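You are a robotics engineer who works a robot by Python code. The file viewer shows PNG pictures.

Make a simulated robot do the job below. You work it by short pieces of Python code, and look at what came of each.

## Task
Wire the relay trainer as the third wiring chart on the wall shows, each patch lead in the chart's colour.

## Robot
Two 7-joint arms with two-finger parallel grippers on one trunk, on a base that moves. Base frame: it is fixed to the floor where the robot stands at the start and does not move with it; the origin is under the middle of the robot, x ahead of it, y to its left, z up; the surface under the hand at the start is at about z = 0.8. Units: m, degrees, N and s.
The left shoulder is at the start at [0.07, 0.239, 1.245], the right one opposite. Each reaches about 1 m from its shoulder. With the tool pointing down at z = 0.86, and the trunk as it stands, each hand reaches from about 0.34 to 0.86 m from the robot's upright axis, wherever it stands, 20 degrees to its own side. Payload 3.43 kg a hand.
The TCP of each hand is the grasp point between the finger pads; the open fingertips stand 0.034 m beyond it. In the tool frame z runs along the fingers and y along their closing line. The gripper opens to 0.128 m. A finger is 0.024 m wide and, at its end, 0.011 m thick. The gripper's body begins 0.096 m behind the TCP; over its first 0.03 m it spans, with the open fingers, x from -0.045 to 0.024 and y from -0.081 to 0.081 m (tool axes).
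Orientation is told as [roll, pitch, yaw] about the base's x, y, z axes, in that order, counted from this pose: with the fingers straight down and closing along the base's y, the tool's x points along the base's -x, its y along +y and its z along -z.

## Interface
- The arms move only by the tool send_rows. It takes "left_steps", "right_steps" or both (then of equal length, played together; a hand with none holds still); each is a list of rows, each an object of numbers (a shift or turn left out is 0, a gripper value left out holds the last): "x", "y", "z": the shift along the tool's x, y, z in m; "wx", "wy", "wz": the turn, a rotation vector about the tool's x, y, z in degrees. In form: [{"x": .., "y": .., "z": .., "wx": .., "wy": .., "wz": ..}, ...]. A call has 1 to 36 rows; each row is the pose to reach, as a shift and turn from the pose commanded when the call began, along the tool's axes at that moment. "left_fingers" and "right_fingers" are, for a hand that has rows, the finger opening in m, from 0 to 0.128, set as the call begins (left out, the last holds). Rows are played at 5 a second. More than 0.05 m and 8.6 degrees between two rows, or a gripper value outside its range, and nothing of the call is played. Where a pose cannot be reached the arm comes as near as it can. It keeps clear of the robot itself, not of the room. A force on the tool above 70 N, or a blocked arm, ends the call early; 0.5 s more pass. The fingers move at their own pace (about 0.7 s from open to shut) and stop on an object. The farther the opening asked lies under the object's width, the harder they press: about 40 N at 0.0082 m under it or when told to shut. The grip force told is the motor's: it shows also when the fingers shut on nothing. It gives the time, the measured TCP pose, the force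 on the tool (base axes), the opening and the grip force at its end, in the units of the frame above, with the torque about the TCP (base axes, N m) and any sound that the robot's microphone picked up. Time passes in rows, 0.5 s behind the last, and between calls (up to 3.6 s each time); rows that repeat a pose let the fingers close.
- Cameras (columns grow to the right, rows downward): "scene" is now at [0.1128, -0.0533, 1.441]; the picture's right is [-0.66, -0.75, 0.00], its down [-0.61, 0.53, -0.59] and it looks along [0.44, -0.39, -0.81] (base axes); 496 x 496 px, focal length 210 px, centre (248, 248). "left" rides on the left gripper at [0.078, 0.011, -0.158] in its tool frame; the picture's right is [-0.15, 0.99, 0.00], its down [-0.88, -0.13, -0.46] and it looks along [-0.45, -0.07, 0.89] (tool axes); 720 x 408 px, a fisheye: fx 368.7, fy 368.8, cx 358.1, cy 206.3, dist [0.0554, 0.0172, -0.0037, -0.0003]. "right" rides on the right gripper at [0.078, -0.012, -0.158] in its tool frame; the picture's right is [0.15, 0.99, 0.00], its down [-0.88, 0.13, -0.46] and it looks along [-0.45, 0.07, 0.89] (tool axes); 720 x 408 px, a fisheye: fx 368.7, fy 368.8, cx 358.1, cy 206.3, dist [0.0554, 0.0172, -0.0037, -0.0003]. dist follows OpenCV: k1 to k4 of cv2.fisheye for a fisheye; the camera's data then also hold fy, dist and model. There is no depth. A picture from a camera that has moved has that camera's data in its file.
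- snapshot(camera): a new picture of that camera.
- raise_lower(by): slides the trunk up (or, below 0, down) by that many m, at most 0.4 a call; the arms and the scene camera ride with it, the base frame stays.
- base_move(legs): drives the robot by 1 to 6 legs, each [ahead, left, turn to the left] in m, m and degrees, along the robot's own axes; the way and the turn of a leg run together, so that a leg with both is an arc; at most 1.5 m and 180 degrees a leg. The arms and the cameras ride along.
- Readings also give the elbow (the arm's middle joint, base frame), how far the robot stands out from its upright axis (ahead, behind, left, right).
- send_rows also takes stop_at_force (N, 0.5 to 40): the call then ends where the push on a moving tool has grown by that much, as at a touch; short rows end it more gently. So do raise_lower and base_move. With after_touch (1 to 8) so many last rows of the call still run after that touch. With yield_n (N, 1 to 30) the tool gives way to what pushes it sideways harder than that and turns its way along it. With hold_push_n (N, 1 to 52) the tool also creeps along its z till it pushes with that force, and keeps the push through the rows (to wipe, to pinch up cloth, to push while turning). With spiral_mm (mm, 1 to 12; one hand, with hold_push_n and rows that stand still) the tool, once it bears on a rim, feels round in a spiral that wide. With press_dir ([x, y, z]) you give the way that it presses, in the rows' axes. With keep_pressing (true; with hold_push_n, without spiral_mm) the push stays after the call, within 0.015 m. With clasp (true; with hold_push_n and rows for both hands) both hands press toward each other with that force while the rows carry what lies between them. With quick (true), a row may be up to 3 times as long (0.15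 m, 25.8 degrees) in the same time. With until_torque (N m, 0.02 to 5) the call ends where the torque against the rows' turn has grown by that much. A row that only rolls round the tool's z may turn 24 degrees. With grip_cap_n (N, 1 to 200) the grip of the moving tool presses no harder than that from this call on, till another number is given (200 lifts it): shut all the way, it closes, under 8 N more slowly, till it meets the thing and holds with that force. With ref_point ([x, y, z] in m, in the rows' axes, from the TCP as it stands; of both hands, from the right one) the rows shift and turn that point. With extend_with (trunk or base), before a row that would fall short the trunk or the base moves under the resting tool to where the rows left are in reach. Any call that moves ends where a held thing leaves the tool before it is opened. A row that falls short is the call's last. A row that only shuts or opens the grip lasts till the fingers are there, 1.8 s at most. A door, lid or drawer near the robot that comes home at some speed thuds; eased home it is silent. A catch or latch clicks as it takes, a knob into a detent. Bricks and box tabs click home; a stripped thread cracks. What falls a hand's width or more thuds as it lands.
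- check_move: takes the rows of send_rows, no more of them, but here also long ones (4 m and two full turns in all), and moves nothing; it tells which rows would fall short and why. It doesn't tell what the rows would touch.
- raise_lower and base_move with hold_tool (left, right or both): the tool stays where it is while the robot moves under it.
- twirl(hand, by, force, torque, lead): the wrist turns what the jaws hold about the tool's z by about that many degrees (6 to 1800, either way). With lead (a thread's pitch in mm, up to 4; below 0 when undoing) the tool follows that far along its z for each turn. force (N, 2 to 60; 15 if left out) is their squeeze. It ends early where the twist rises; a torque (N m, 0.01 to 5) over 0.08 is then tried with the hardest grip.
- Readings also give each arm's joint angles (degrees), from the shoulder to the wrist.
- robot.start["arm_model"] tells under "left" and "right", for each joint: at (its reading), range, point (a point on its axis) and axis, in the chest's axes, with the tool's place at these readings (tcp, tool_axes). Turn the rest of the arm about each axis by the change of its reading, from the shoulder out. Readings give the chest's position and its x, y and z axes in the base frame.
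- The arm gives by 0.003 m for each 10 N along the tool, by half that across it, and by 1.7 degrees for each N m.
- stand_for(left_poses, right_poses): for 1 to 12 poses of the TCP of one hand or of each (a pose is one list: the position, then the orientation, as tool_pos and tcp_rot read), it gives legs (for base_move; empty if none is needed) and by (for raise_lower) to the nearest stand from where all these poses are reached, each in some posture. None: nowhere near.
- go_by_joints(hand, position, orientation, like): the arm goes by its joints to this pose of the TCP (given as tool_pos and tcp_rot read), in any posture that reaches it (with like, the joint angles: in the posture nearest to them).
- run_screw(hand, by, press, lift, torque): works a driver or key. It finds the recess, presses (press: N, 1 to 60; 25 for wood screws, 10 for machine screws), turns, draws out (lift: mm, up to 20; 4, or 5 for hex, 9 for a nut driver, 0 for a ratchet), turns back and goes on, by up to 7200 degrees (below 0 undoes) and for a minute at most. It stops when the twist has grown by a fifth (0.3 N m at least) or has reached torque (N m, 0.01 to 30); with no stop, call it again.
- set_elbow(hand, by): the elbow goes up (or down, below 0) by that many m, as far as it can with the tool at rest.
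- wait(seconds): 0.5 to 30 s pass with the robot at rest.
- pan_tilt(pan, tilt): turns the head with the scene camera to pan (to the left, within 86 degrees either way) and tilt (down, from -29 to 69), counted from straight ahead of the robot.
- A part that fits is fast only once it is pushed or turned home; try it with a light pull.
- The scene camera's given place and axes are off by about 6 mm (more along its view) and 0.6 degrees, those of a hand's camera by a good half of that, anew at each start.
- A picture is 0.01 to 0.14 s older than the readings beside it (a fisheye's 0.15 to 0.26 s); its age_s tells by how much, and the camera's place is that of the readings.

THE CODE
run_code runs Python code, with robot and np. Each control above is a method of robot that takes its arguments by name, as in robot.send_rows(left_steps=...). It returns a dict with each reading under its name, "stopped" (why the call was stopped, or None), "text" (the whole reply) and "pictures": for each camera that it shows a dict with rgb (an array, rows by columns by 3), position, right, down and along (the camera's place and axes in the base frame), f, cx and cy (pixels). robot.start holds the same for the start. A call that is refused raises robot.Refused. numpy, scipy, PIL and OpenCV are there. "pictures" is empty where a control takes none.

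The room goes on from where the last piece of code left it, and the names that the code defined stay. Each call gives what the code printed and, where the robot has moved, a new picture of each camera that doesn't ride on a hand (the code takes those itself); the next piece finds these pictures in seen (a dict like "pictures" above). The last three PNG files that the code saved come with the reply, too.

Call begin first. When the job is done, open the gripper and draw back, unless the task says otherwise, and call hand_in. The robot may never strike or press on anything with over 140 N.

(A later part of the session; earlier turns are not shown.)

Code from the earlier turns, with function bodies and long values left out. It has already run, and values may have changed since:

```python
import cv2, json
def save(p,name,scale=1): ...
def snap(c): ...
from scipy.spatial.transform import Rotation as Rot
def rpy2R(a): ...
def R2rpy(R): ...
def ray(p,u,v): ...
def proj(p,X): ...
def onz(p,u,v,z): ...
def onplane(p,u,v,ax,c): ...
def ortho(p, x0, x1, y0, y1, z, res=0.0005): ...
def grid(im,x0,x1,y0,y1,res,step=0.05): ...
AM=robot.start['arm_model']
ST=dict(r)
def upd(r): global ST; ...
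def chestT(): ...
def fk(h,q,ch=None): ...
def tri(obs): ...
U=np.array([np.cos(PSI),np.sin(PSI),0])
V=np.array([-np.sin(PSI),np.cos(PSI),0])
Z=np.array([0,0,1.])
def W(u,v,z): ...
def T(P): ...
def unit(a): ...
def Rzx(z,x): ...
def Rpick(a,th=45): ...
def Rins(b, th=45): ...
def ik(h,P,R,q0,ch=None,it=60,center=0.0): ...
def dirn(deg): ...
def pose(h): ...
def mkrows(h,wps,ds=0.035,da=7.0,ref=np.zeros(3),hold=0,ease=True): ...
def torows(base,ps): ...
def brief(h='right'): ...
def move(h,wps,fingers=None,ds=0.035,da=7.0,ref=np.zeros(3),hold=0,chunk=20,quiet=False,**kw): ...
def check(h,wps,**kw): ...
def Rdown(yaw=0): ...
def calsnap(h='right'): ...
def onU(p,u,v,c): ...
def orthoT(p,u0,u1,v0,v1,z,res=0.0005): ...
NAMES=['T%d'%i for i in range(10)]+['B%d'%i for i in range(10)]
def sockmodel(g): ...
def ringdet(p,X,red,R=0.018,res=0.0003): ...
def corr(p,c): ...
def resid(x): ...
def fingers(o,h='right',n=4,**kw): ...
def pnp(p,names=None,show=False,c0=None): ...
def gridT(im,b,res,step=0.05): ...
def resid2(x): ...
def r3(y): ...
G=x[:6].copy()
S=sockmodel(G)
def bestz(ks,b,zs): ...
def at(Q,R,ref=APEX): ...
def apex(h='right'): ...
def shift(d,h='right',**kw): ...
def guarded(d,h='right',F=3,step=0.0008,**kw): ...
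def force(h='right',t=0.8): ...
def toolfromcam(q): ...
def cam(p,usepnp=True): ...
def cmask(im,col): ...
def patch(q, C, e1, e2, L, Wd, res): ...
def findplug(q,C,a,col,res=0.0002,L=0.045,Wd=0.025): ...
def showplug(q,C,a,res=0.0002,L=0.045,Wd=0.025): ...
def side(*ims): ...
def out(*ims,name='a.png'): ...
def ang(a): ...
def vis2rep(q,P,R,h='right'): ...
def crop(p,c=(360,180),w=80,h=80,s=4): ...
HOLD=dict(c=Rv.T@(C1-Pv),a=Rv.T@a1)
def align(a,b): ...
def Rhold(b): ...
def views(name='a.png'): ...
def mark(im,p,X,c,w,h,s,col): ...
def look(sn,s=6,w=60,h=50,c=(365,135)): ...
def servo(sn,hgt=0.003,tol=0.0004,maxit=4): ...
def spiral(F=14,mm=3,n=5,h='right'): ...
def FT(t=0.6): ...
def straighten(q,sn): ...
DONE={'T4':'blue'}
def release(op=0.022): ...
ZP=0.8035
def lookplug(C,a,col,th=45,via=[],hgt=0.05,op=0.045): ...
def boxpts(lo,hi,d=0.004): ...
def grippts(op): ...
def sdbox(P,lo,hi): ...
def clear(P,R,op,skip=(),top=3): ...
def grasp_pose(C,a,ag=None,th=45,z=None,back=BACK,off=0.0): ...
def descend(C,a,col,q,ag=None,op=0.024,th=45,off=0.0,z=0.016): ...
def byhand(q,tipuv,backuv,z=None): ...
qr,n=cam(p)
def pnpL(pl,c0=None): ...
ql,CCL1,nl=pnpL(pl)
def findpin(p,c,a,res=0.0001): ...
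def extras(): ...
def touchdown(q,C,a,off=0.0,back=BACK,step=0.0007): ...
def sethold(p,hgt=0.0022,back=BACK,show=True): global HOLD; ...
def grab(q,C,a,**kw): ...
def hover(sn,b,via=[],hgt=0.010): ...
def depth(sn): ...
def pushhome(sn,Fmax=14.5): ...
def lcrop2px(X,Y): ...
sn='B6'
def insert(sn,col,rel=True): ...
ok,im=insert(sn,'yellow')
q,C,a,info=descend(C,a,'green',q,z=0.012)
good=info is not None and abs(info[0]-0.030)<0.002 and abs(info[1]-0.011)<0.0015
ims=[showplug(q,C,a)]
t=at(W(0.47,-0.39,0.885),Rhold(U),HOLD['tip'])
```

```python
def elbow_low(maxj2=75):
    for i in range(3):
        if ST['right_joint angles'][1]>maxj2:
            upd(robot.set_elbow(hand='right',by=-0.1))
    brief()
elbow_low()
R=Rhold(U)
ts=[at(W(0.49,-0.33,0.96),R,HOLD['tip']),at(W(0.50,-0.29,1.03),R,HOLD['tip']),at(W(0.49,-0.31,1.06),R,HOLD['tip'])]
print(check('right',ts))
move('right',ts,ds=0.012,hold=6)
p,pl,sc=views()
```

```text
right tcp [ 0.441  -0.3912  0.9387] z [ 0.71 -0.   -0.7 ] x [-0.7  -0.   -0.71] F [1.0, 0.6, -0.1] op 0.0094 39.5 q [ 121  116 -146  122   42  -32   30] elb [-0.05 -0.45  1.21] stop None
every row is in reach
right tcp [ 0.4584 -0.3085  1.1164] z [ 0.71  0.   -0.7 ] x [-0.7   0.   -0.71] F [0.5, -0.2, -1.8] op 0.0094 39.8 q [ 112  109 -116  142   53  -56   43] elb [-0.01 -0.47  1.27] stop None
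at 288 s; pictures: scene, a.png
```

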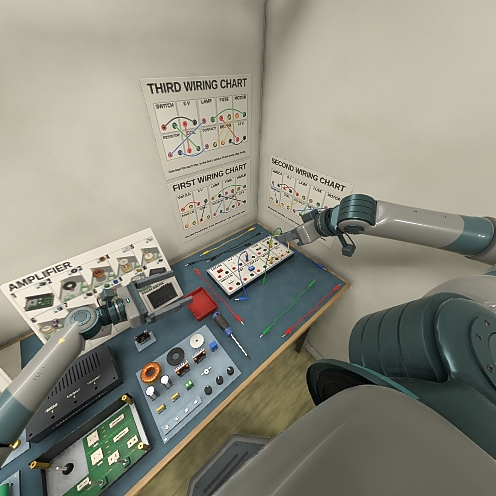

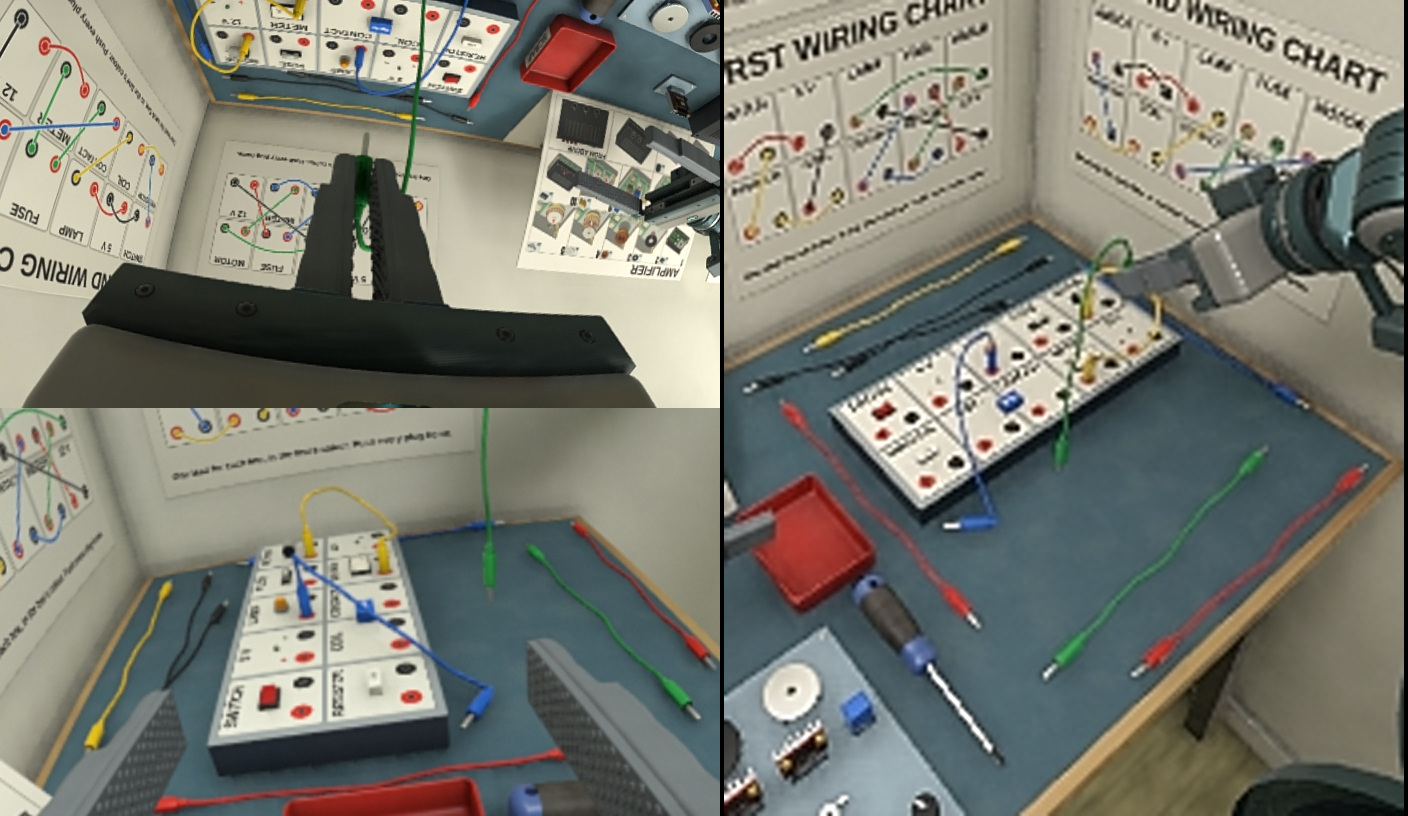

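```python
sc_=corr(sc,np.zeros(6)); ql,_,nl=pnpL(pl,CCL1)
uvs=proj(sc,W(0.56,-0.33,0.85)).astype(int); x0=int(np.clip(uvs[0]-85,0,326)); y0=int(np.clip(uvs[1]-102,0,292))
def scrop2px(X,Y,sc):
    uv=proj(sc,W(0.56,-0.33,0.85)).astype(int); x0=int(np.clip(uv[0]-85,0,326)); y0=int(np.clip(uv[1]-102,0,292))
    return x0+(X-724)/4-0.4,y0+Y/4-0.4
X,e=tri([(ql,*lcrop2px(490,601)),(sc,*scrop2px(1060,473,sc))]); print('hanging tip',T(X),e)
def jpath(q1,n=9):
    q0=np.array(ST['right_joint angles'])
    for s in np.linspace(0,1,n):
        p_,r_,pts,_=fk('right',q0+(q1-q0)*s); print(round(s,2),'tcp',T(p_).round(2),'z',T(r_[:,2]).round(2),'elb',T(pts[3]).round(2))
P,R=at(W(0.56,-0.31,1.14),Rhold(U),HOLD['tip'])
for seed in ([30,65,-35,125,50,-60,45],[50,70,-60,125,50,-60,45]):
    q1,e,m=ik('right',P,R,seed); print(q1.round(),e,m); jpath(q1,5)
```

```text
hanging tip [ 0.5053 -0.2676  0.8467] [array([0.5, 0.4]), array([-0. , -0.2])]
[ 26. 104. -29. 132.  63. -46.  52.] 5.2025970802921285e-05 11.860524988344878
0.0 tcp [ 0.45 -0.31  1.12] z [ 0.71  0.   -0.7 ] elb [-0.01 -0.47  1.27]
0.25 tcp [ 0.46 -0.34  1.14] z [ 0.71 -0.06 -0.71] elb [-0.01 -0.47  1.32]
0.5 tcp [ 0.47 -0.35  1.17] z [ 0.7  -0.08 -0.71] elb [ 0.   -0.47  1.37]
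0.75 tcp [ 0.5  -0.34  1.18] z [ 0.71 -0.06 -0.7 ] elb [ 0.03 -0.47  1.4 ]
1.0 tcp [ 0.53 -0.31  1.19] z [ 0.71  0.   -0.7 ] elb [ 0.07 -0.47  1.42]
[ 54.  98. -51. 132.  65. -55.  46.] 7.176921199407126e-07 11.857464332810707
0.0 tcp [ 0.45 -0.31  1.12] z [ 0.71  0.   -0.7 ] elb [-0.01 -0.47  1.27]
0.25 tcp [ 0.47 -0.33  1.14] z [ 0.71 -0.04 -0.71] elb [ 0.   -0.47  1.31]
0.5 tcp [ 0.48 -0.33  1.16] z [ 0.7  -0.05 -0.71] elb [ 0.02 -0.48  1.34]
0.75 tcp [ 0.51 -0.32  1.18] z [ 0.71 -0.04 -0.71] elb [ 0.05 -0.48  1.35]
1.0 tcp [ 0.53 -0.31  1.19] z [ 0.71 -0.   -0.7 ] elb [ 0.07 -0.48  1.36]
at 288 s; pictures: none, as the robot has not moved
```

```python
def ikpref(P,R,qp,h='right',w=np.array([1,3,1,0,0,0,0.])):
    q=np.array(qp,float); lo,hi=np.array(AM[h]['range']).T
    for i in range(80):
        p,r,pts,ax=fk(h,q)
        e=np.r_[P-p,0.3*Rot.from_matrix(R@r.T).as_rotvec()]
        J=np.vstack([np.cross(ax,p-pts).T,0.3*ax.T]); Ji=J.T@np.linalg.inv(J@J.T+1e-5*np.eye(6))
        dq=Ji@e
        if i<70: dq+=(np.eye(7)-Ji@J)@(0.2*w*np.radians(np.array(qp)-q))
        m=np.abs(dq).max()
        if m>0.3: dq*=0.3/m
        q=np.clip(q+np.degrees(dq),lo,hi)
    return q,np.linalg.norm(e),np.minimum(q-lo,hi-q).min()
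P,R=at(W(0.51,-0.32,1.08),Rhold(U),HOLD['tip'])
q1,e,m=ikpref(P,R,[15,65,-20,130,50,-70,40]); print(q1.round(),e,m); jpath(q1,7)
```

```text
[ 32. 109. -51. 137.  44. -35.  65.] 3.5193777362882437e-16 6.900788366522278
0.0 tcp [ 0.45 -0.31  1.12] z [ 0.71  0.   -0.7 ] elb [-0.01 -0.47  1.27]
0.17 tcp [ 0.45 -0.32  1.12] z [ 0.72 -0.04 -0.7 ] elb [-0.02 -0.47  1.3 ]
0.33 tcp [ 0.45 -0.34  1.13] z [ 0.72 -0.06 -0.69] elb [-0.02 -0.47  1.33]
0.5 tcp [ 0.45 -0.34  1.13] z [ 0.72 -0.07 -0.69] elb [-0.02 -0.47  1.36]
0.67 tcp [ 0.46 -0.34  1.14] z [ 0.72 -0.07 -0.69] elb [-0.01 -0.47  1.39]
0.83 tcp [ 0.47 -0.34  1.14] z [ 0.72 -0.04 -0.7 ] elb [ 0.01 -0.47  1.42]
1.0 tcp [ 0.48 -0.32  1.13] z [ 0.71 -0.   -0.7 ] elb [ 0.04 -0.47  1.44]
at 288 s; pictures: none, as the robot has not moved
```

```python
rng=np.random.default_rng(0)
def family(P,R,n=60):
    sols=[]
    for i in range(n):
        seed=np.array([20,55,-20,120,50,-70,30])+rng.uniform(-1,1,7)*[50,35,60,10,40,35,60]
        q,e,m=ik('right',P,R,seed,it=30)
        if e<1e-3 and q[1]<90 and q[5]<0 and all(np.abs(q-s).max()>10 for s in sols): sols.append(q)
    sols.sort(key=lambda q:q[1]); return sols
for tp in [(0.51,-0.32,1.08),(0.47,-0.32,1.0)]:
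    P,R=at(W(*tp),Rhold(U),HOLD['tip'])
    for s in family(P,R): print(s.round(),T(fk('right',s)[2][3]).round(2))
    print()
```

```text
[  12.   33.   40.  137.   51. -115.    2.] [ 0.18 -0.31  0.99]
[ -2.  46.  37. 137.  57. -98.  15.] [ 0.1  -0.38  1.04]
[-16.  57.  38. 137.  60. -84.  23.] [ 0.05 -0.43  1.11]
[-27.  64.  41. 137.  60. -75.  29.] [ 0.03 -0.45  1.16]
[-37.  68.  46. 137.  60. -68.  33.] [ 0.02 -0.46  1.2 ]
[-49.  72.  54. 137.  59. -63.  36.] [ 0.02 -0.47  1.24]

[   5.   18.   51.  139.   45. -114.  -16.] [ 0.14 -0.21  0.93]
[  -6.   27.   45.  139.   50. -101.   -4.] [ 0.07 -0.27  0.95]
[-16.  36.  41. 139.  53. -89.   5.] [ 0.02 -0.32  1.  ]
[-28.  47.  40. 139.  53. -75.  16.] [-0.02 -0.38  1.07]
[-43.  58.  42. 139.  51. -62.  27.] [-0.04 -0.43  1.15]
[-60.  66.  49. 139.  46. -52.  38.] [-0.04 -0.45  1.23]
at 288 s; pictures: none, as the robot has not moved
```

```python
P,R=at(W(0.52,-0.32,1.10),Rhold(U),HOLD['tip'])
q1,e,m=ik('right',P,R,[-2,50,33,135,57,-95,15]); print(q1.round(),e,m); jpath(q1,9)
```

```text
[ -0.  51.  35. 136.  59. -97.  18.] 2.467329744537128e-06 7.906675595426378
0.0 tcp [ 0.45 -0.31  1.12] z [ 0.71  0.   -0.7 ] elb [-0.01 -0.47  1.27]
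0.12 tcp [ 0.48 -0.31  1.16] z [ 0.72 -0.08 -0.69] elb [ 0.03 -0.48  1.31]
0.25 tcp [ 0.51 -0.29  1.2 ] z [ 0.73 -0.09 -0.67] elb [ 0.09 -0.48  1.33]
0.38 tcp [ 0.54 -0.25  1.22] z [ 0.75 -0.06 -0.66] elb [ 0.14 -0.48  1.32]
0.5 tcp [ 0.56 -0.22  1.23] z [ 0.77 -0.01 -0.64] elb [ 0.18 -0.47  1.29]
0.62 tcp [ 0.57 -0.2   1.23] z [ 0.77  0.04 -0.63] elb [ 0.2  -0.46  1.24]
0.75 tcp [ 0.56 -0.22  1.22] z [ 0.77  0.07 -0.63] elb [ 0.2  -0.44  1.18]
0.88 tcp [ 0.54 -0.26  1.2 ] z [ 0.75  0.06 -0.66] elb [ 0.17 -0.42  1.12]
1.0 tcp [ 0.49 -0.32  1.15] z [ 0.71 -0.   -0.7 ] elb [ 0.11 -0.4   1.07]
at 288 s; pictures: none, as the robot has not moved
```

```python
def gojoints(P,R,q1):
    r=upd(robot.go_by_joints(hand='right',position=[float(x) for x in P],orientation=[float(x) for x in R2rpy(R)],like=[float(x) for x in q1])); brief(); print(extras())
gojoints(P,R,q1)
R=Rhold(U); force(t=2)
gam=dirn(165); s=S['T5']
tipB=s+(0.2+0.054+0.012)*gam; print(T(tipB))
A0=np.r_[tipB[:2],0]-W(0.016,0.041,0)
ts=[at(A0+1.08*Z,R,HOLD['tip']),at(A0+1.03*Z,R,HOLD['tip'])]
print(check('right',ts))
move('right',ts,ds=0.012,hold=6)
p,pl,sc=views()
```

```text
right tcp [ 0.4914 -0.3198  1.1541] z [ 0.71  0.   -0.7 ] x [-0.7  -0.   -0.71] F [-0.4, -0.2, -0.4] op 0.0094 40.5 q [-29  69  44 137  63 -74  32] elb [ 0.04 -0.46  1.2 ] stop None
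[]
[ 0.4107 -0.2869  0.8321]
right hand would fall short: row 3, 4, 5, 6 (row 3: joint 4 at its end (1 is at the shoulder); short by 0.012 m and 0.0 degrees; the last pose is in reach with the trunk moved by 0.05 m; with extend_with the robot looks for a place from which the rows are in reach)
  >> ['right hand out of reach, approached as far as the arm can: row 8 (row 8: joint 4 at its end (1 is at the shoulder); short by 0.009 m and 0.0 degrees)']
  !! stopped None err 0.0728 0.1
right tcp [ 0.4087 -0.3269  1.1425] z [ 0.71  0.   -0.7 ] x [-0.7  -0.   -0.71] F [1.1, 0.8, -0.8] op 0.0094 40.5 q [-35  54  59 144  68 -81  22] elb [-0.03 -0.42  1.13] stop None
at 301 s; pictures: scene, a.png
```

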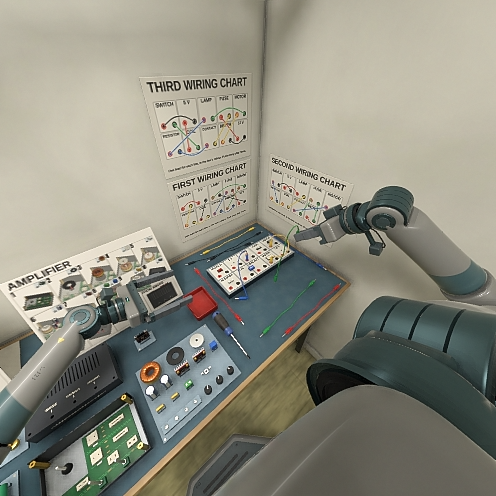

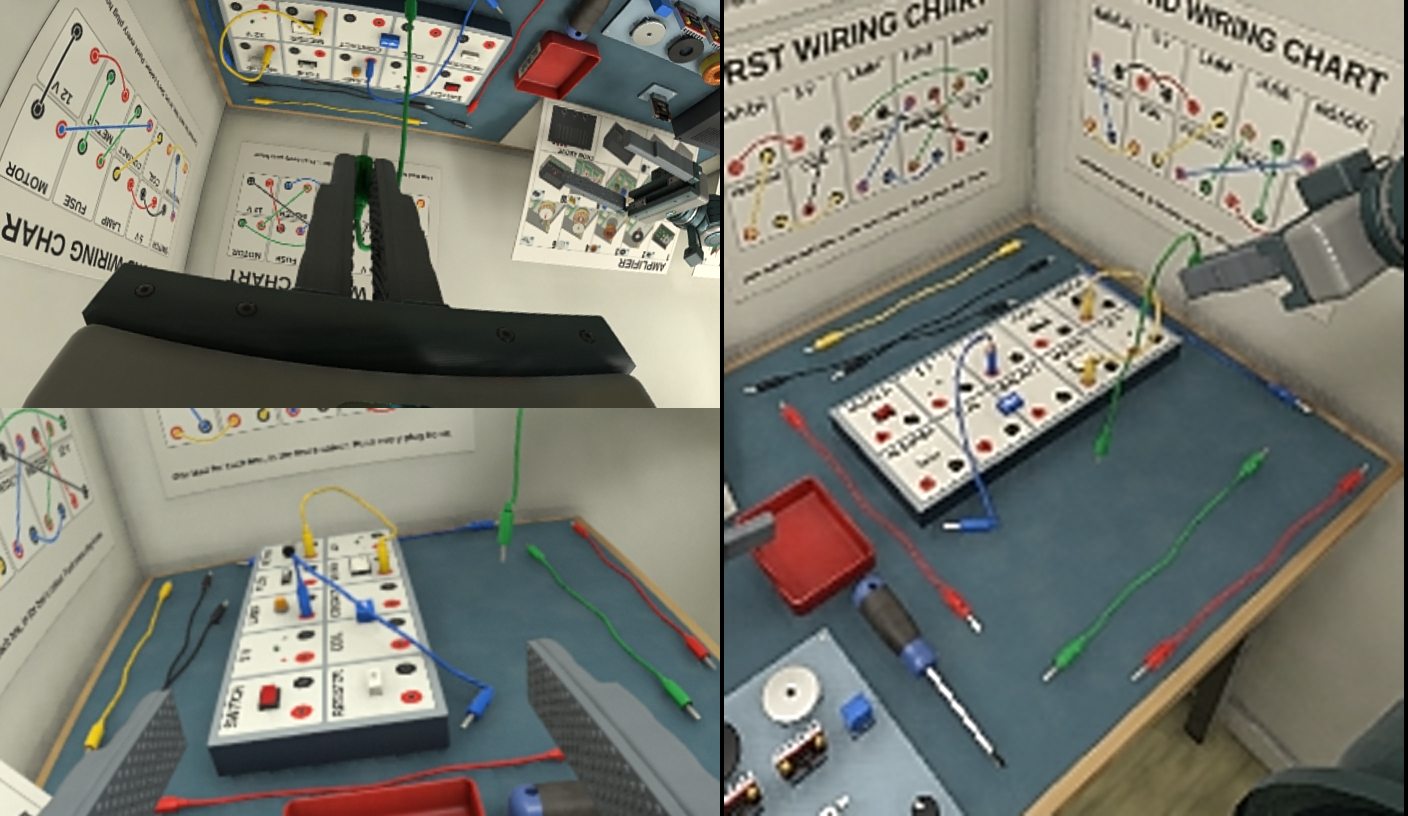

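```python
R=Rhold(dirn(35)); A0=np.r_[tipB[:2],0]-W(-0.010,0.043,0)
ts=[at(A0+1.07*Z+0.02*U,R,HOLD['tip']),at(A0+1.025*Z,R,HOLD['tip'])]
c=check('right',ts,ref=HOLD['c']); print(c)
if c=='every row is in reach':
    move('right',ts,ds=0.012,da=4,hold=6,ref=HOLD['c'])
p,pl,sc=views()
```

```text
every row is in reach
right tcp [ 0.3956 -0.347   1.0786] z [ 0.58  0.41 -0.7 ] x [-0.58 -0.4  -0.71] F [0.2, -0.3, -0.1] op 0.0094 39.6 q [-38  51  57 123  95 -77 -33] elb [-0.05 -0.4   1.12] stop None
at 309 s; pictures: scene, a.png
```

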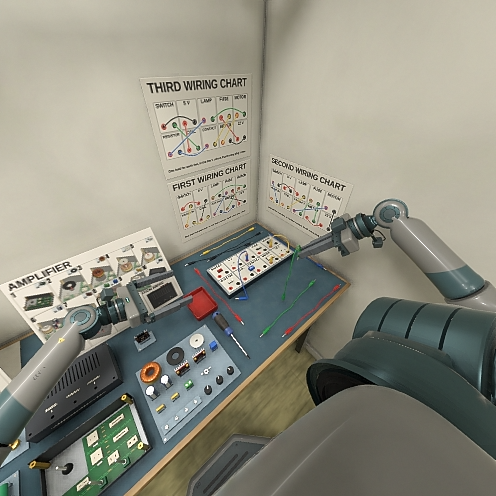

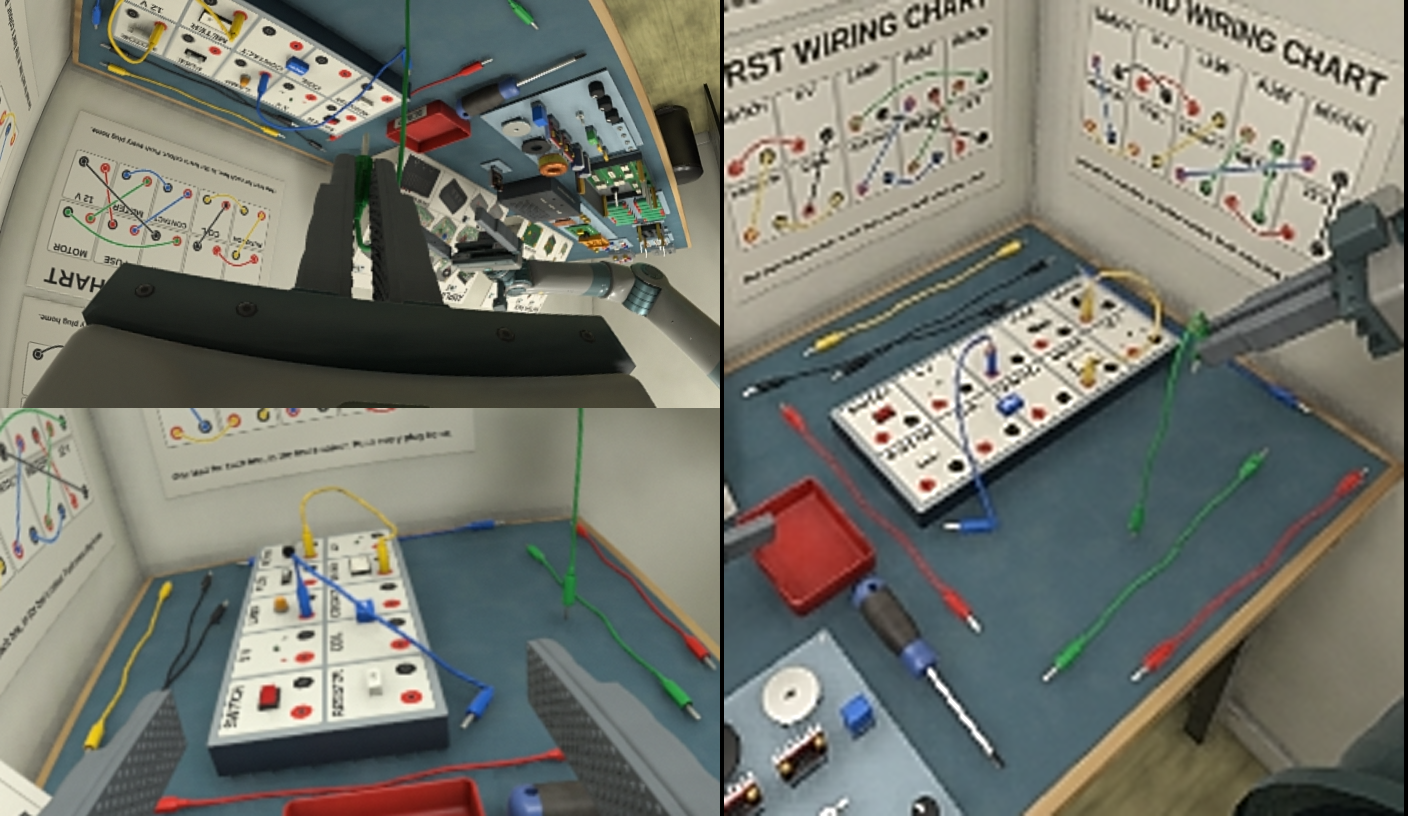

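```python
sn='T5'; d=-gam; b=dirn(12)
via=[at(A0+1.012*Z+0.005*d,R,HOLD['tip']),at(A0+0.995*Z+0.05*d,R,HOLD['tip']),at(A0+0.95*Z+0.11*d,Rhold(dirn(28)),HOLD['tip']),at(A0+0.905*Z+0.17*d,Rhold(dirn(18)),HOLD['tip'])]
print(check('right',via,ref=HOLD['c']))
move('right',via,ds=0.012,da=4,ref=HOLD['c'])
hover(sn,b)
q,tip,ax,im1=servo(sn,0.003,tol=0.0006)
p,pl,sc=views()
out(im1[100:450,150:600],name='b.png')
```

```text
every row is in reach
right tcp [ 0.5572 -0.3825  0.9603] z [ 0.68  0.22 -0.7 ] x [-0.67 -0.22 -0.71] F [0.4, -0.4, -0.1] op 0.0094 40.3 q [-15  56  18 104  72 -55 -19] elb [ 0.06 -0.42  1.1 ] stop None
clear [(10.0, 'finger', 'T4'), (16.1, 'finger', 'lamp'), (21.1, 'finger', 'meter')]
right tcp [ 0.6403 -0.3624  0.8961] z [ 0.7   0.15 -0.7 ] x [-0.69 -0.15 -0.71] F [-0.5, 0.6, -0.1] op 0.0094 39.8 q [  3  49   2  94  59 -52 -14] elb [ 0.14 -0.38  1.04] stop None
n 13 tip-socket mm [-2.  -2.1  6.9] axis [-0.003 -0.002 -1.   ]
n 12 tip-socket mm [ 0.7 -0.1  3.6] axis [-0.002 -0.002 -1.   ]
n 12 tip-socket mm [-0.9 -0.1  2.4] axis [-0.002 -0.002 -1.   ]
n 12 tip-socket mm [0.  0.3 2.7] axis [-0.002 -0.002 -1.   ]
at 319 s; pictures: scene, a.png, b.png
```

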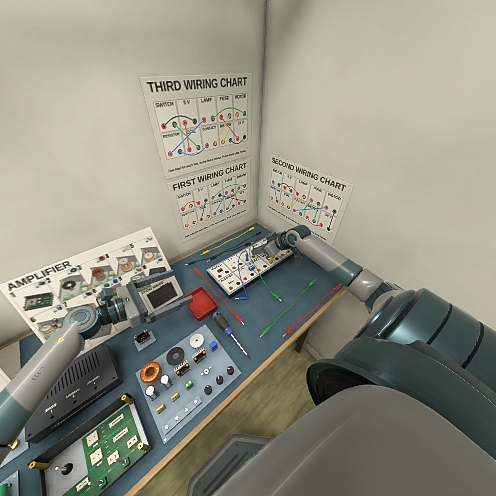

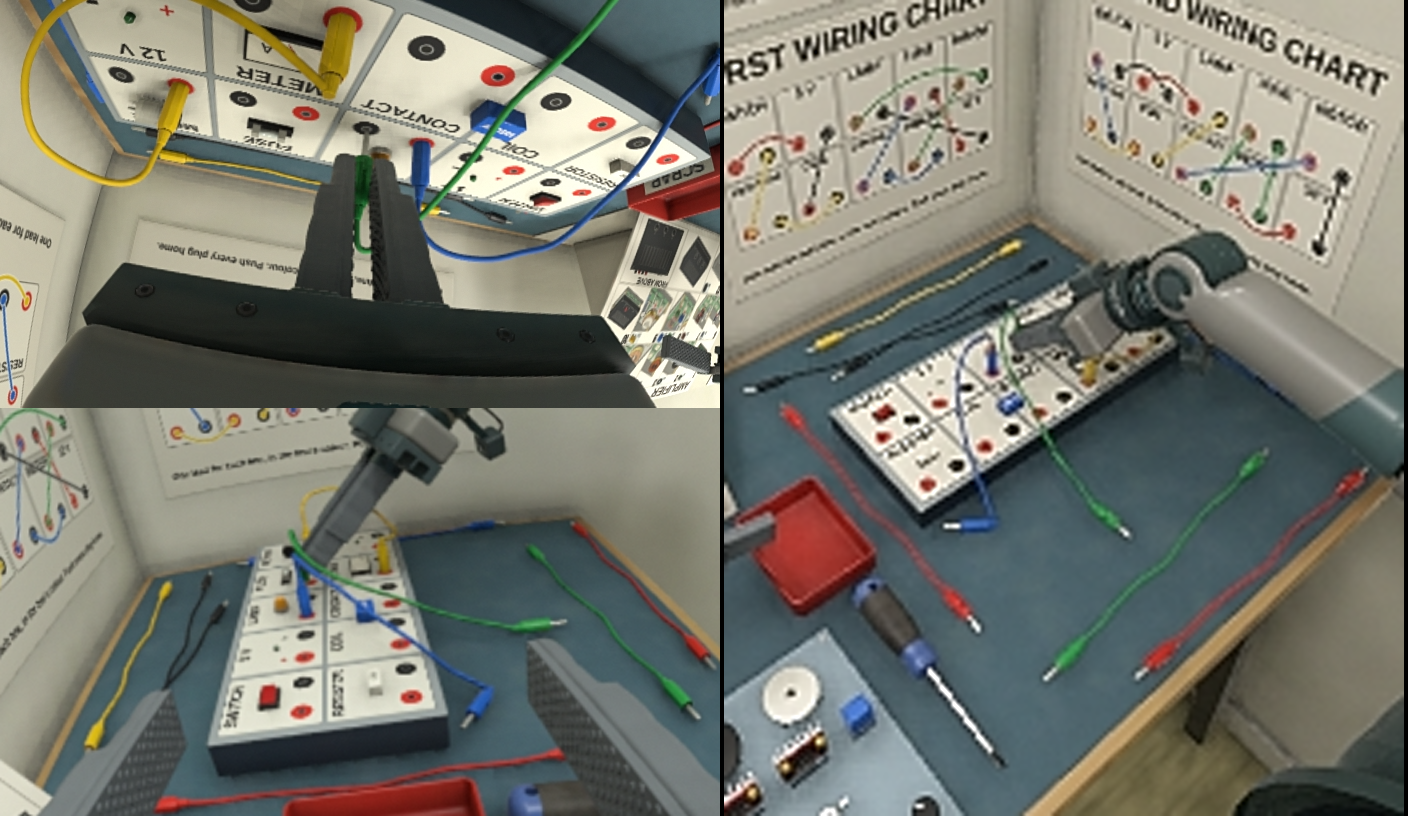

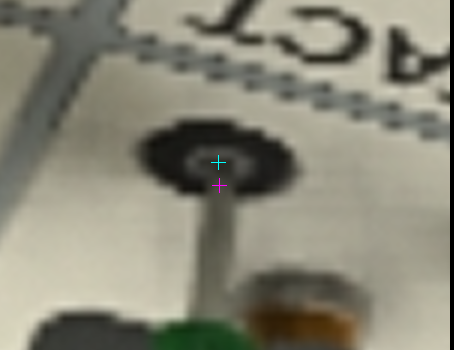

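```python
ok,im=insert(sn,'green'); print(ok)
if ok:
    pl=calsnap('left'); ql,_,nl=pnpL(pl,CCL1)
    C,a=byhand(ql,lcrop2px(567,622),lcrop2px(511,629)); print(nl,T(C),ang(a)); print(clear(*grasp_pose(C,a),0.024))
    res=lookplug(C,a,'green',via=[at(W(0.55,-0.34,0.97),Rzx(-Z,dirn(175)))],hgt=0.06)
    if res: q,C,a,info=res; out(q['rgb'],showplug(q,C,a))
else: out(im)
```

```text
guarded: [] moved [-0.002  -0.001  -0.0126] F [-2.9, -1.1, 2.5]
  entry [-0.1 -0.4 -7. ] n 12
  push: -10.7/4N -11.8/8N -12.3/9N -12.8/11N -15.4/10N* -17.0/9N -17.3/11N -17.3/13N -17.3/15N snap True lat [ 0.  -0.4] [-3.5 -1.9 14.7] n 12
  unloaded [ 0.3 -1.8  2.8] [ -0.1  -0.4 -17.3]
True
len 0.0555
7 [ 0.4558 -0.292   0.8035] -178.63162557573435
[(17.9, 'body', 'B6'), (28.8, 'body', 'relay'), (34.8, 'body', 'trainer')]
right tcp [ 0.4921 -0.2897  0.8965] z [-0.71 -0.02 -0.71] x [-0.71 -0.02  0.71] F [0.0, -0.6, -0.4] op 0.0447 0.1 q [  68   51  -94   70   98 -108   19] elb [ 0.36 -0.37  1.21] stop None
look 0 [ 0.4543 -0.2956  0.8035] -178.4 [0.0313 0.0121] out 0.624
at 343 s; pictures: scene, a.png
```

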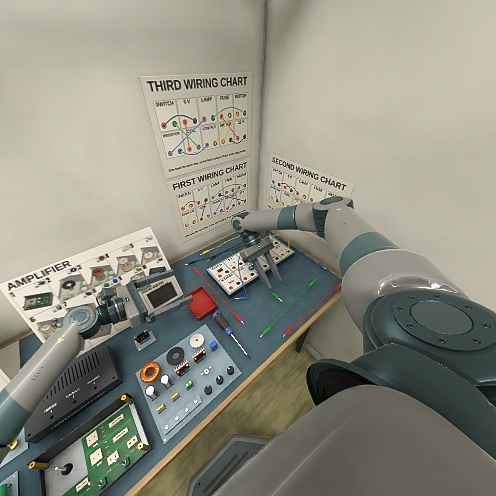

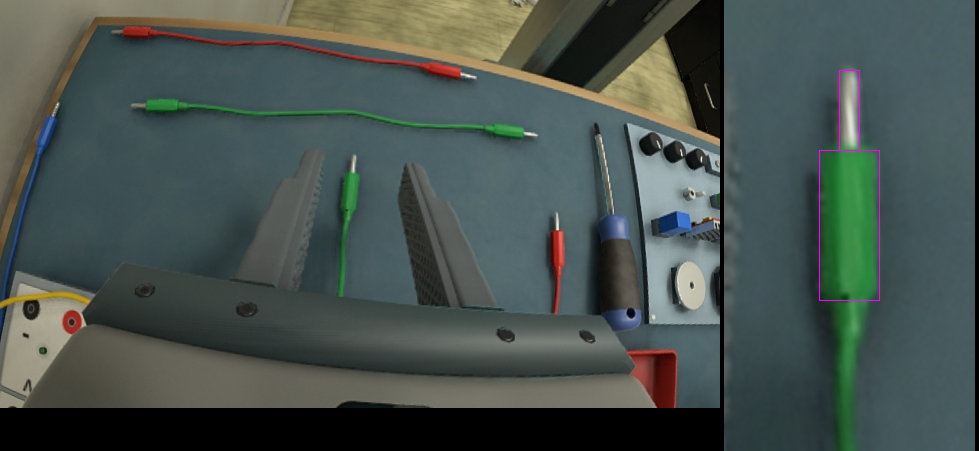

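```python
def take(q,C,a,col,op=0.024,ag=None,tolL=0.002):
    q,C,a,info=descend(C,a,col,q,z=0.012,op=op,ag=ag)
    good=info is not None and abs(info[0]-0.0303)<tolL and abs(info[1]-0.011)<0.0015
    ims=[showplug(q,C,a)]
    if good:
        ims.append(grab(q,C,a)); good=0.0085<ST['right_opening']<0.0105
    else: ims.append(q['rgb'])
    if good: shift(0.02*Z,ds=0.008,quiet=True)
    return good,ims,(q,C,a)
good,ims,last=take(q,C,a,'green'); print(good)
if good:
    ts=[at(W(0.49,-0.33,0.87),Rpick(dirn(180)),HOLD['c']),at(W(0.53,-0.43,0.92),Rzx(-Z,dirn(180)),HOLD['c']),at(W(0.55,-0.47,0.90),Rhold(dirn(-5)),HOLD['tip'])]
    c=check('right',ts,ref=HOLD['c']); print(c)
    if c=='every row is in reach': move('right',ts,ds=0.02,da=6,ref=HOLD['c'],hold=3)
    p,pl,sc=views()
out(*ims,name='b.png')
```

```text
relook 0 [ 0.4552 -0.2947  0.8035] -178.9 [0.0309 0.0117] apex-want mm [0.2 0.7 7.6]
  guarded: ["stopped in row 20 (right hand): the force on the tool changed by as much as was asked; the commanded pose now lies on the row's line, as far along as the tool got"] moved [ 0.0011 -0.0002 -0.012 ] F [-0.8, 0.3, 1.5]
  touch: n 0 apex vis [ 0.4596 -0.2963  0.8006] rep [ 0.4611 -0.2955  0.8004]
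  hold: pin 16.1..31.0 y 1.0 c [-0.0053  0.      0.0366] a [ 0.7083 -0.      0.7059] op 0.0098
True
every row is in reach
right tcp [ 0.521  -0.4681  0.9527] z [ 0.7  -0.06 -0.71] x [-0.7   0.06 -0.71] F [-0.7, 0.5, -1.5] op 0.0097 40.5 q [ 62  95 -99 106  32 -17  62] elb [ 0.08 -0.48  1.32] stop None
at 358 s; pictures: scene, a.png, b.png
```

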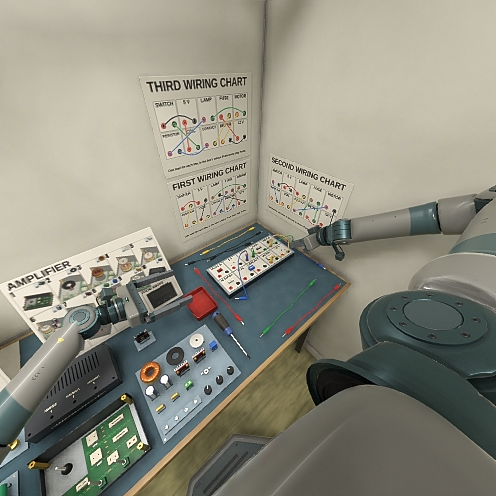

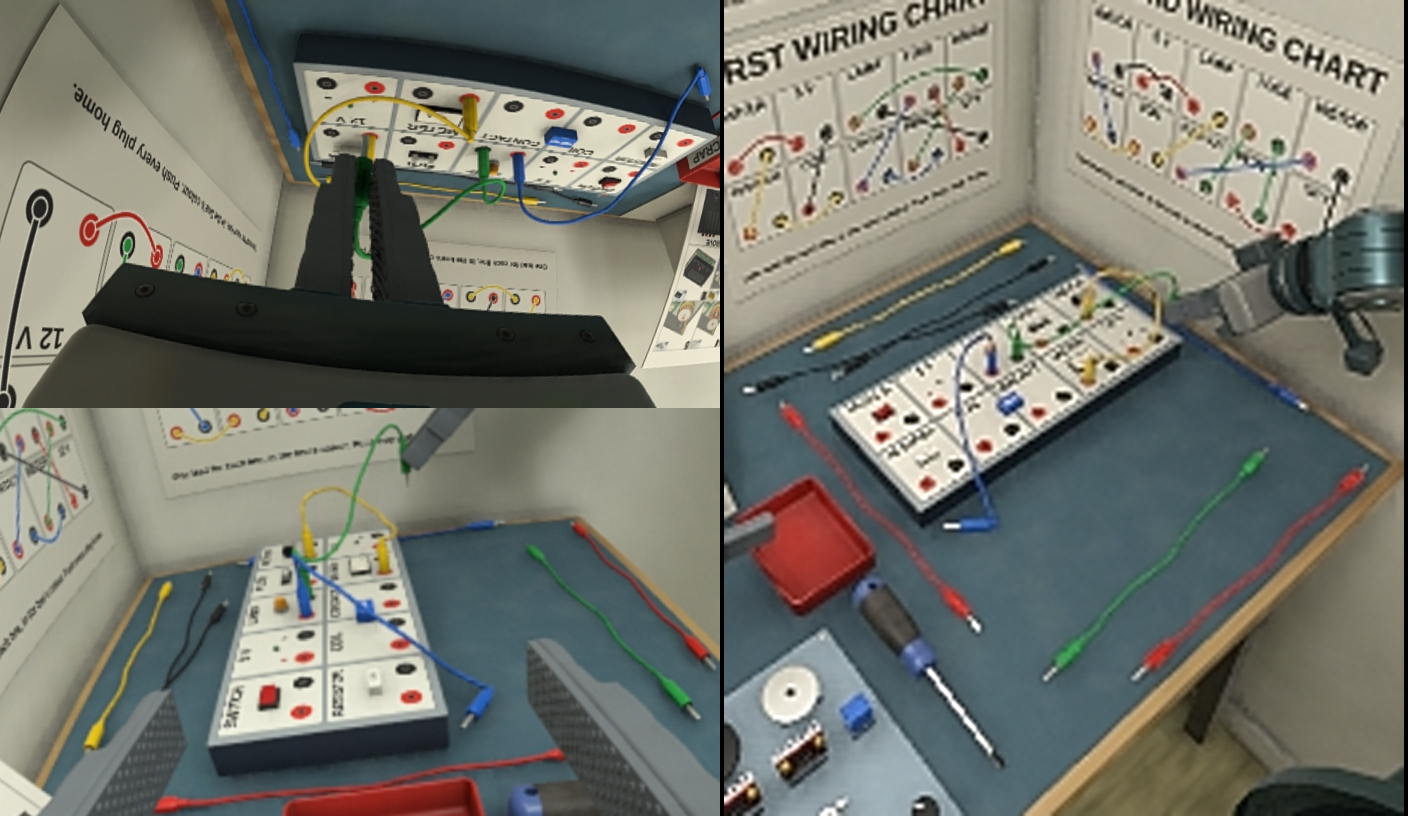

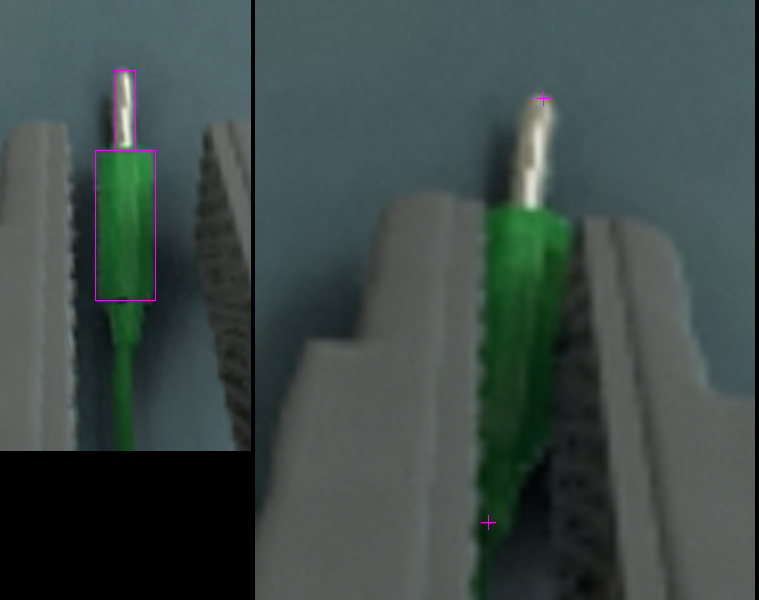

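```python
def carve(cams,col,b,zr=(0.834,1.0),res=0.002,dil=1):
    us=np.arange(b[0],b[1],res); vs=np.arange(b[2],b[3],res); zs=np.arange(zr[0],zr[1],res)
    g=np.stack(np.meshgrid(us,vs,zs,indexing='ij'),-1).reshape(-1,3); X=g[:,:1]*U+g[:,1:2]*V+g[:,2:]*Z
    for q in cams:
        m=cmask(q['rgb'],col).astype(np.uint8)
        if dil: m=cv2.dilate(m,np.ones((2*dil+1,2*dil+1),np.uint8))
        uv=np.round(proj(q,X)).astype(int); ok=(uv[:,0]>=0)&(uv[:,0]<m.shape[1])&(uv[:,1]>=0)&(uv[:,1]<m.shape[0])
        ok[ok]=m[uv[ok,1],uv[ok,0]]>0; X=X[ok]
    return T(X)
import matplotlib; matplotlib.use('Agg'); import matplotlib.pyplot as plt
def plotc(pts,name='c.png'):
    fig,ax=plt.subplots(1,2,figsize=(13,5))
    for col,X in pts.items():
        if len(X)==0: continue
        s=ax[0].scatter(-X[:,1],X[:,0],c=X[:,2],s=4,vmin=0.83,vmax=0.96,cmap='jet'); ax[1].scatter(-X[:,1],X[:,2],c=X[:,0],s=4,vmin=0.55,vmax=0.72,cmap='jet')
    for n in NAMES: t=T(S[n]); ax[0].plot(-t[1],t[0],'ko',mfc='none'); ax[0].text(-t[1],t[0]+0.008,n,fontsize=7)
    plt.colorbar(s,ax=ax[0]); ax[0].set_aspect(1); ax[1].set_aspect(1); ax[1].grid(); plt.tight_layout(); plt.savefig(name,dpi=90); plt.close()
qr,n=cam(p); ql,_,nl=pnpL(pl,CCL1); print(n,nl)
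plotc({c:carve([qr,ql],c,(0.54,0.74,-0.58,-0.3),dil=0,res=0.0015) for c in ('yellow','green')})
out(crop(p,(470,190),90,60,5),crop(pl,(360,70),70,60,5))
```

```text
Traceback (most recent call last):
  File "code65", line 11, in <module>
    import matplotlib; matplotlib.use('Agg'); import matplotlib.pyplot as plt
    ^^^^^^^^^^^^^^^^^
ModuleNotFoundError: No module named 'matplotlib'
at 358 s; pictures: none, as the robot has not moved
```

```python
def plotc(pts,b=(0.53,0.75,-0.58,-0.12),res=0.0005):
    H=int((b[1]-b[0])/res); Wd=int((b[3]-b[2])/res); im=np.full((H,Wd,3),235,np.uint8)
    f=lambda u,v:(int((b[3]-v)/res),int((b[1]-u)/res))
    cv2.rectangle(im,f(.735,-.142),f(.565,-.531),(120,120,120),1)
    for n in NAMES: t=T(S[n]); cv2.circle(im,f(t[0],t[1]),int(0.008/res),(90,90,90),1); cv2.putText(im,n,f(t[0]-0.016,t[1]+0.005),0,0.35,(0,0,0),1)
    COL=dict(yellow=(210,170,0),green=(0,150,0),blue=(0,70,230),red=(220,0,0),black=(0,0,0))
    for col,X in pts.items():
        for x in X: cv2.circle(im,f(x[0],x[1]),1,COL[col],-1)
        used=[]
        for x in X[np.argsort(-X[:,2])] if len(X) else []:
            if all(np.linalg.norm(x[:2]-y)>0.022 for y in used):
                used.append(x[:2]); cv2.putText(im,'%d'%round((x[2]-G[2])*1e3),f(x[0]+0.002,x[1]-0.002),0,0.45,(200,0,200),1)
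    return im
qr,n=cam(p); ql,_,nl=pnpL(pl,CCL1); print(n,nl)
out(plotc({c:carve([qr,ql],c,(0.53,0.74,-0.58,-0.3),dil=0,res=0.0015) for c in ('yellow','green')}),name='c.png')
out(crop(p,(470,190),90,60,4),crop(pl,(360,70),70,60,4))
```

```text
13 8
at 358 s; pictures: c.png, a.png
```

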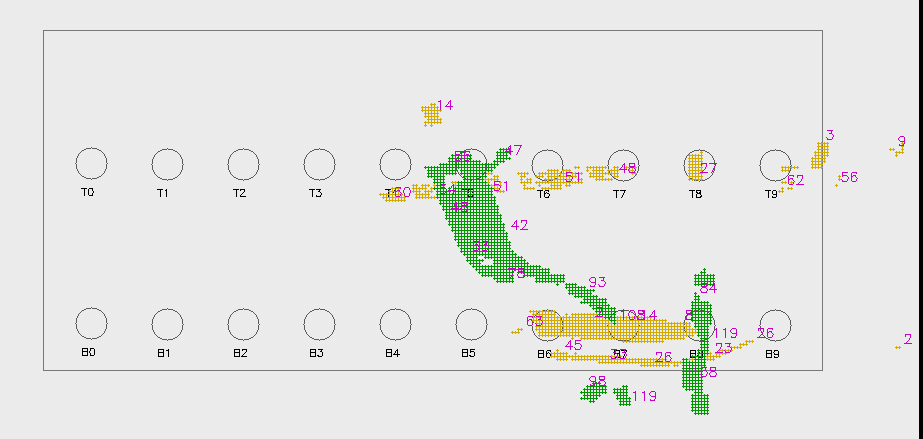

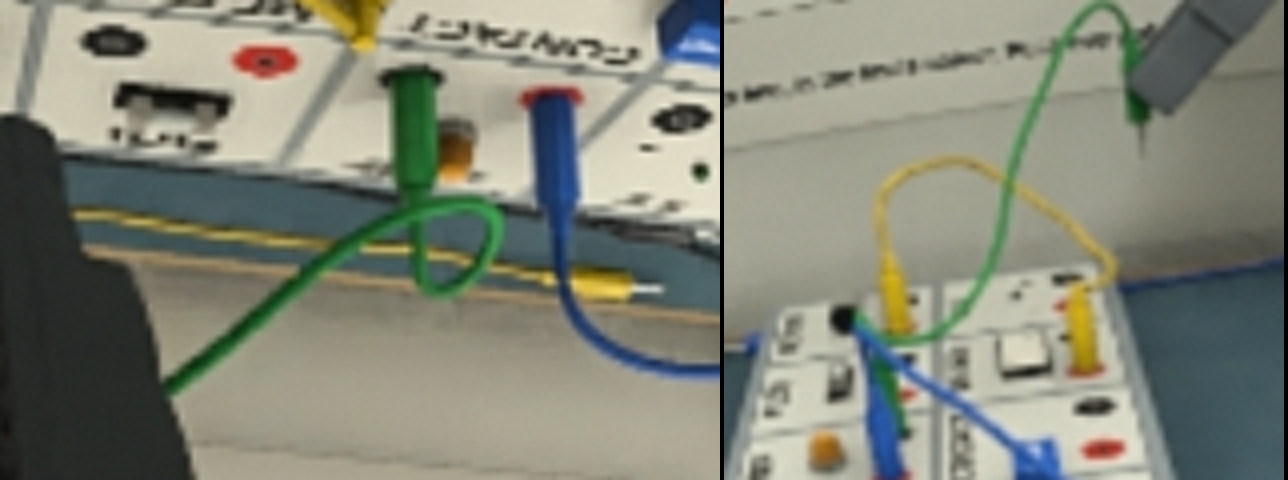

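```python
sn='T9'; b=dirn(-8); R=Rhold(b); s=S[sn]
print(clear(*at(s-0.016*Z,R,HOLD['tip']),0.022,skip=('trainer',)))
ts=[at(s+0.06*Z-0.05*U,R,HOLD['tip']),at(s+0.015*Z-0.04*U,R,HOLD['tip']),at(s+0.009*Z,R,HOLD['tip'])]
c=check('right',ts); print(c)
move('right',ts,ds=0.012,hold=3)
q,tip,ax,im1=servo(sn,0.003,tol=0.0006)
p,pl,sc=views()
out(im1[100:450,150:600],name='b.png')
```

```text
[(9.0, 'finger', 'motor'), (10.6, 'finger', 'T8'), (27.2, 'body', 'sidewall')]
every row is in reach
right tcp [ 0.6386 -0.5045  0.8935] z [ 0.7  -0.1  -0.71] x [-0.7   0.1  -0.71] F [0.0, 0.3, -0.6] op 0.0097 39.8 q [ 63  77 -99  81  46 -13  51] elb [ 0.19 -0.46  1.26] stop None
n 7 tip-socket mm [-2.3 -1.1  6.4] axis [-0.004 -0.002 -1.   ]
n 7 tip-socket mm [-1.2  0.3  2.5] axis [-0.004 -0.002 -1.   ]
n 7 tip-socket mm [0.3 0.2 3.3] axis [-0.004 -0.003 -1.   ]
at 364 s; pictures: scene, a.png, b.png
```

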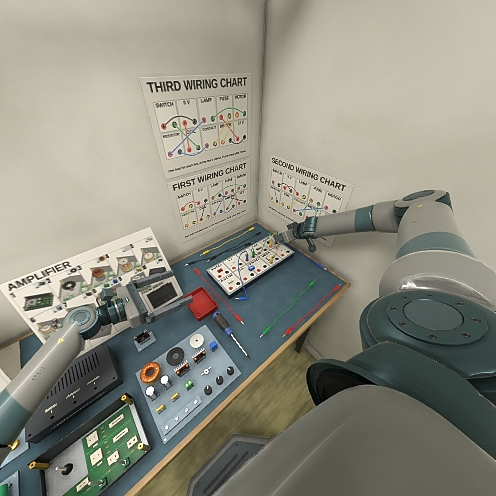

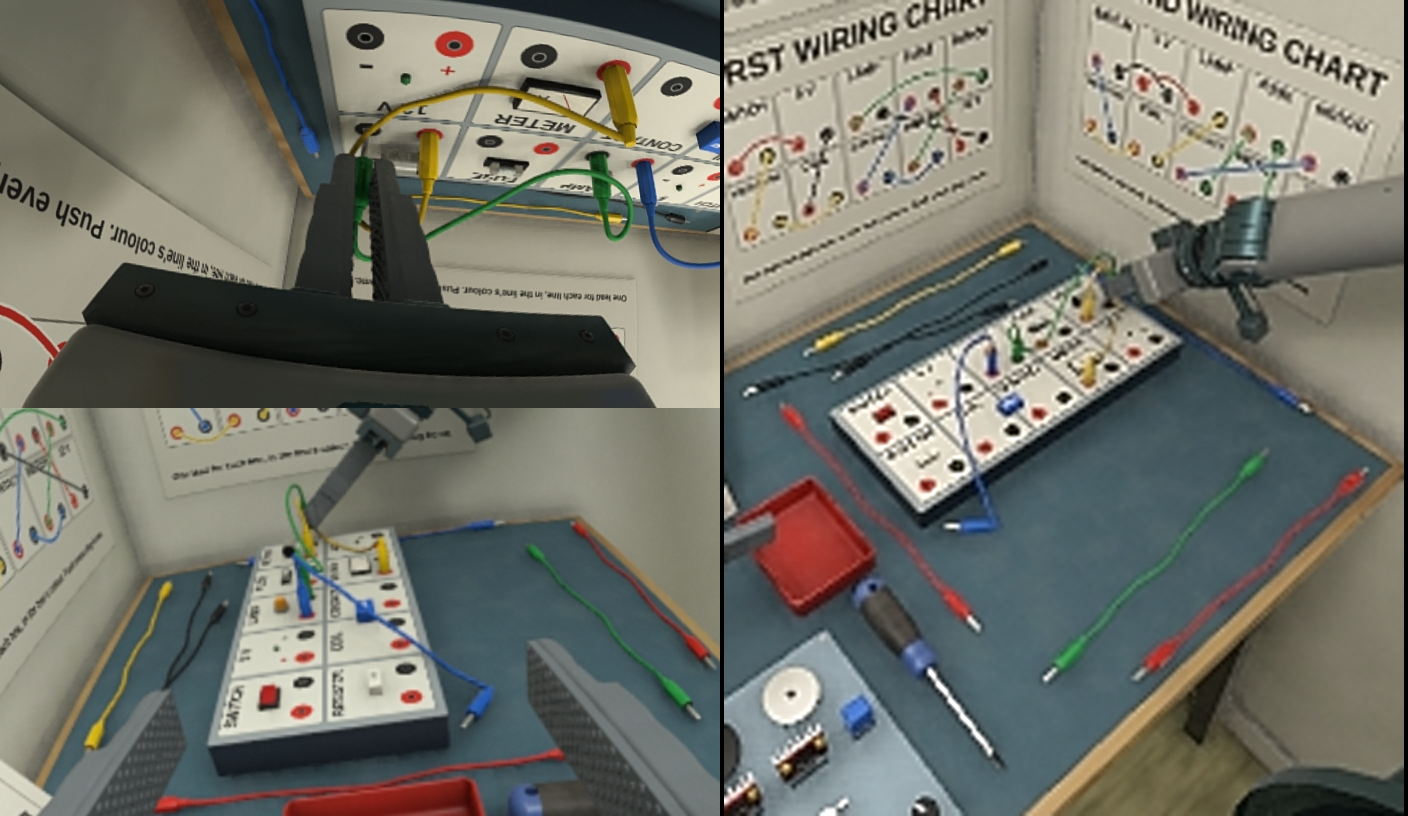

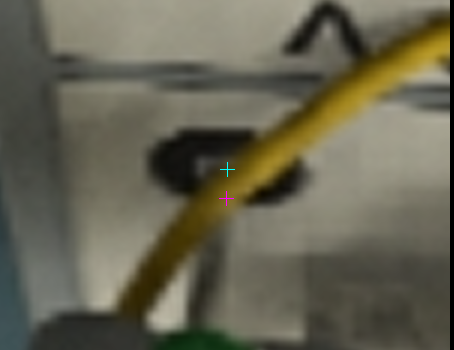

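```python
HOLD['tip'][1]=0.0
q,tip,ax,im1=servo(sn,0.003,tol=0.0005)
ok,im=insert(sn,'green',rel=False); print(ok)
if ok:
    fingers(0.02,n=4); P,R=pose('right')
    move('right',[(P-0.02*b+0.012*Z,R),(P-0.06*b+0.04*Z,R)],ds=0.01,hold=2,quiet=True,stop_at_force=5)
p,pl,sc=views(); out(im1[100:450,150:600],im,name='b.png')
```

```text
n 7 tip-socket mm [ 0.2 -0.8  3.3] axis [-0.004 -0.003 -1.   ]
n 7 tip-socket mm [ 0.4 -0.3  2.7] axis [-0.004 -0.003 -1.   ]
  guarded: [] moved [-0.0002 -0.     -0.012 ] F [0.0, 0.6, 2.5]
  entry [ 0.  -0.1 -7.2] n 7
  push: -10.8/5N -11.5/8N -12.1/9N -12.6/11N -15.7/8N* -16.6/10N -17.0/12N -17.1/14N -17.0/17N snap True lat [ 0.1 -0.1] [-3.7  1.7 17.2] n 7
  unloaded [0.3 1.7 2.7] [  0.1  -0.2 -17.1]
True
at 386 s; pictures: scene, a.png, b.png
```

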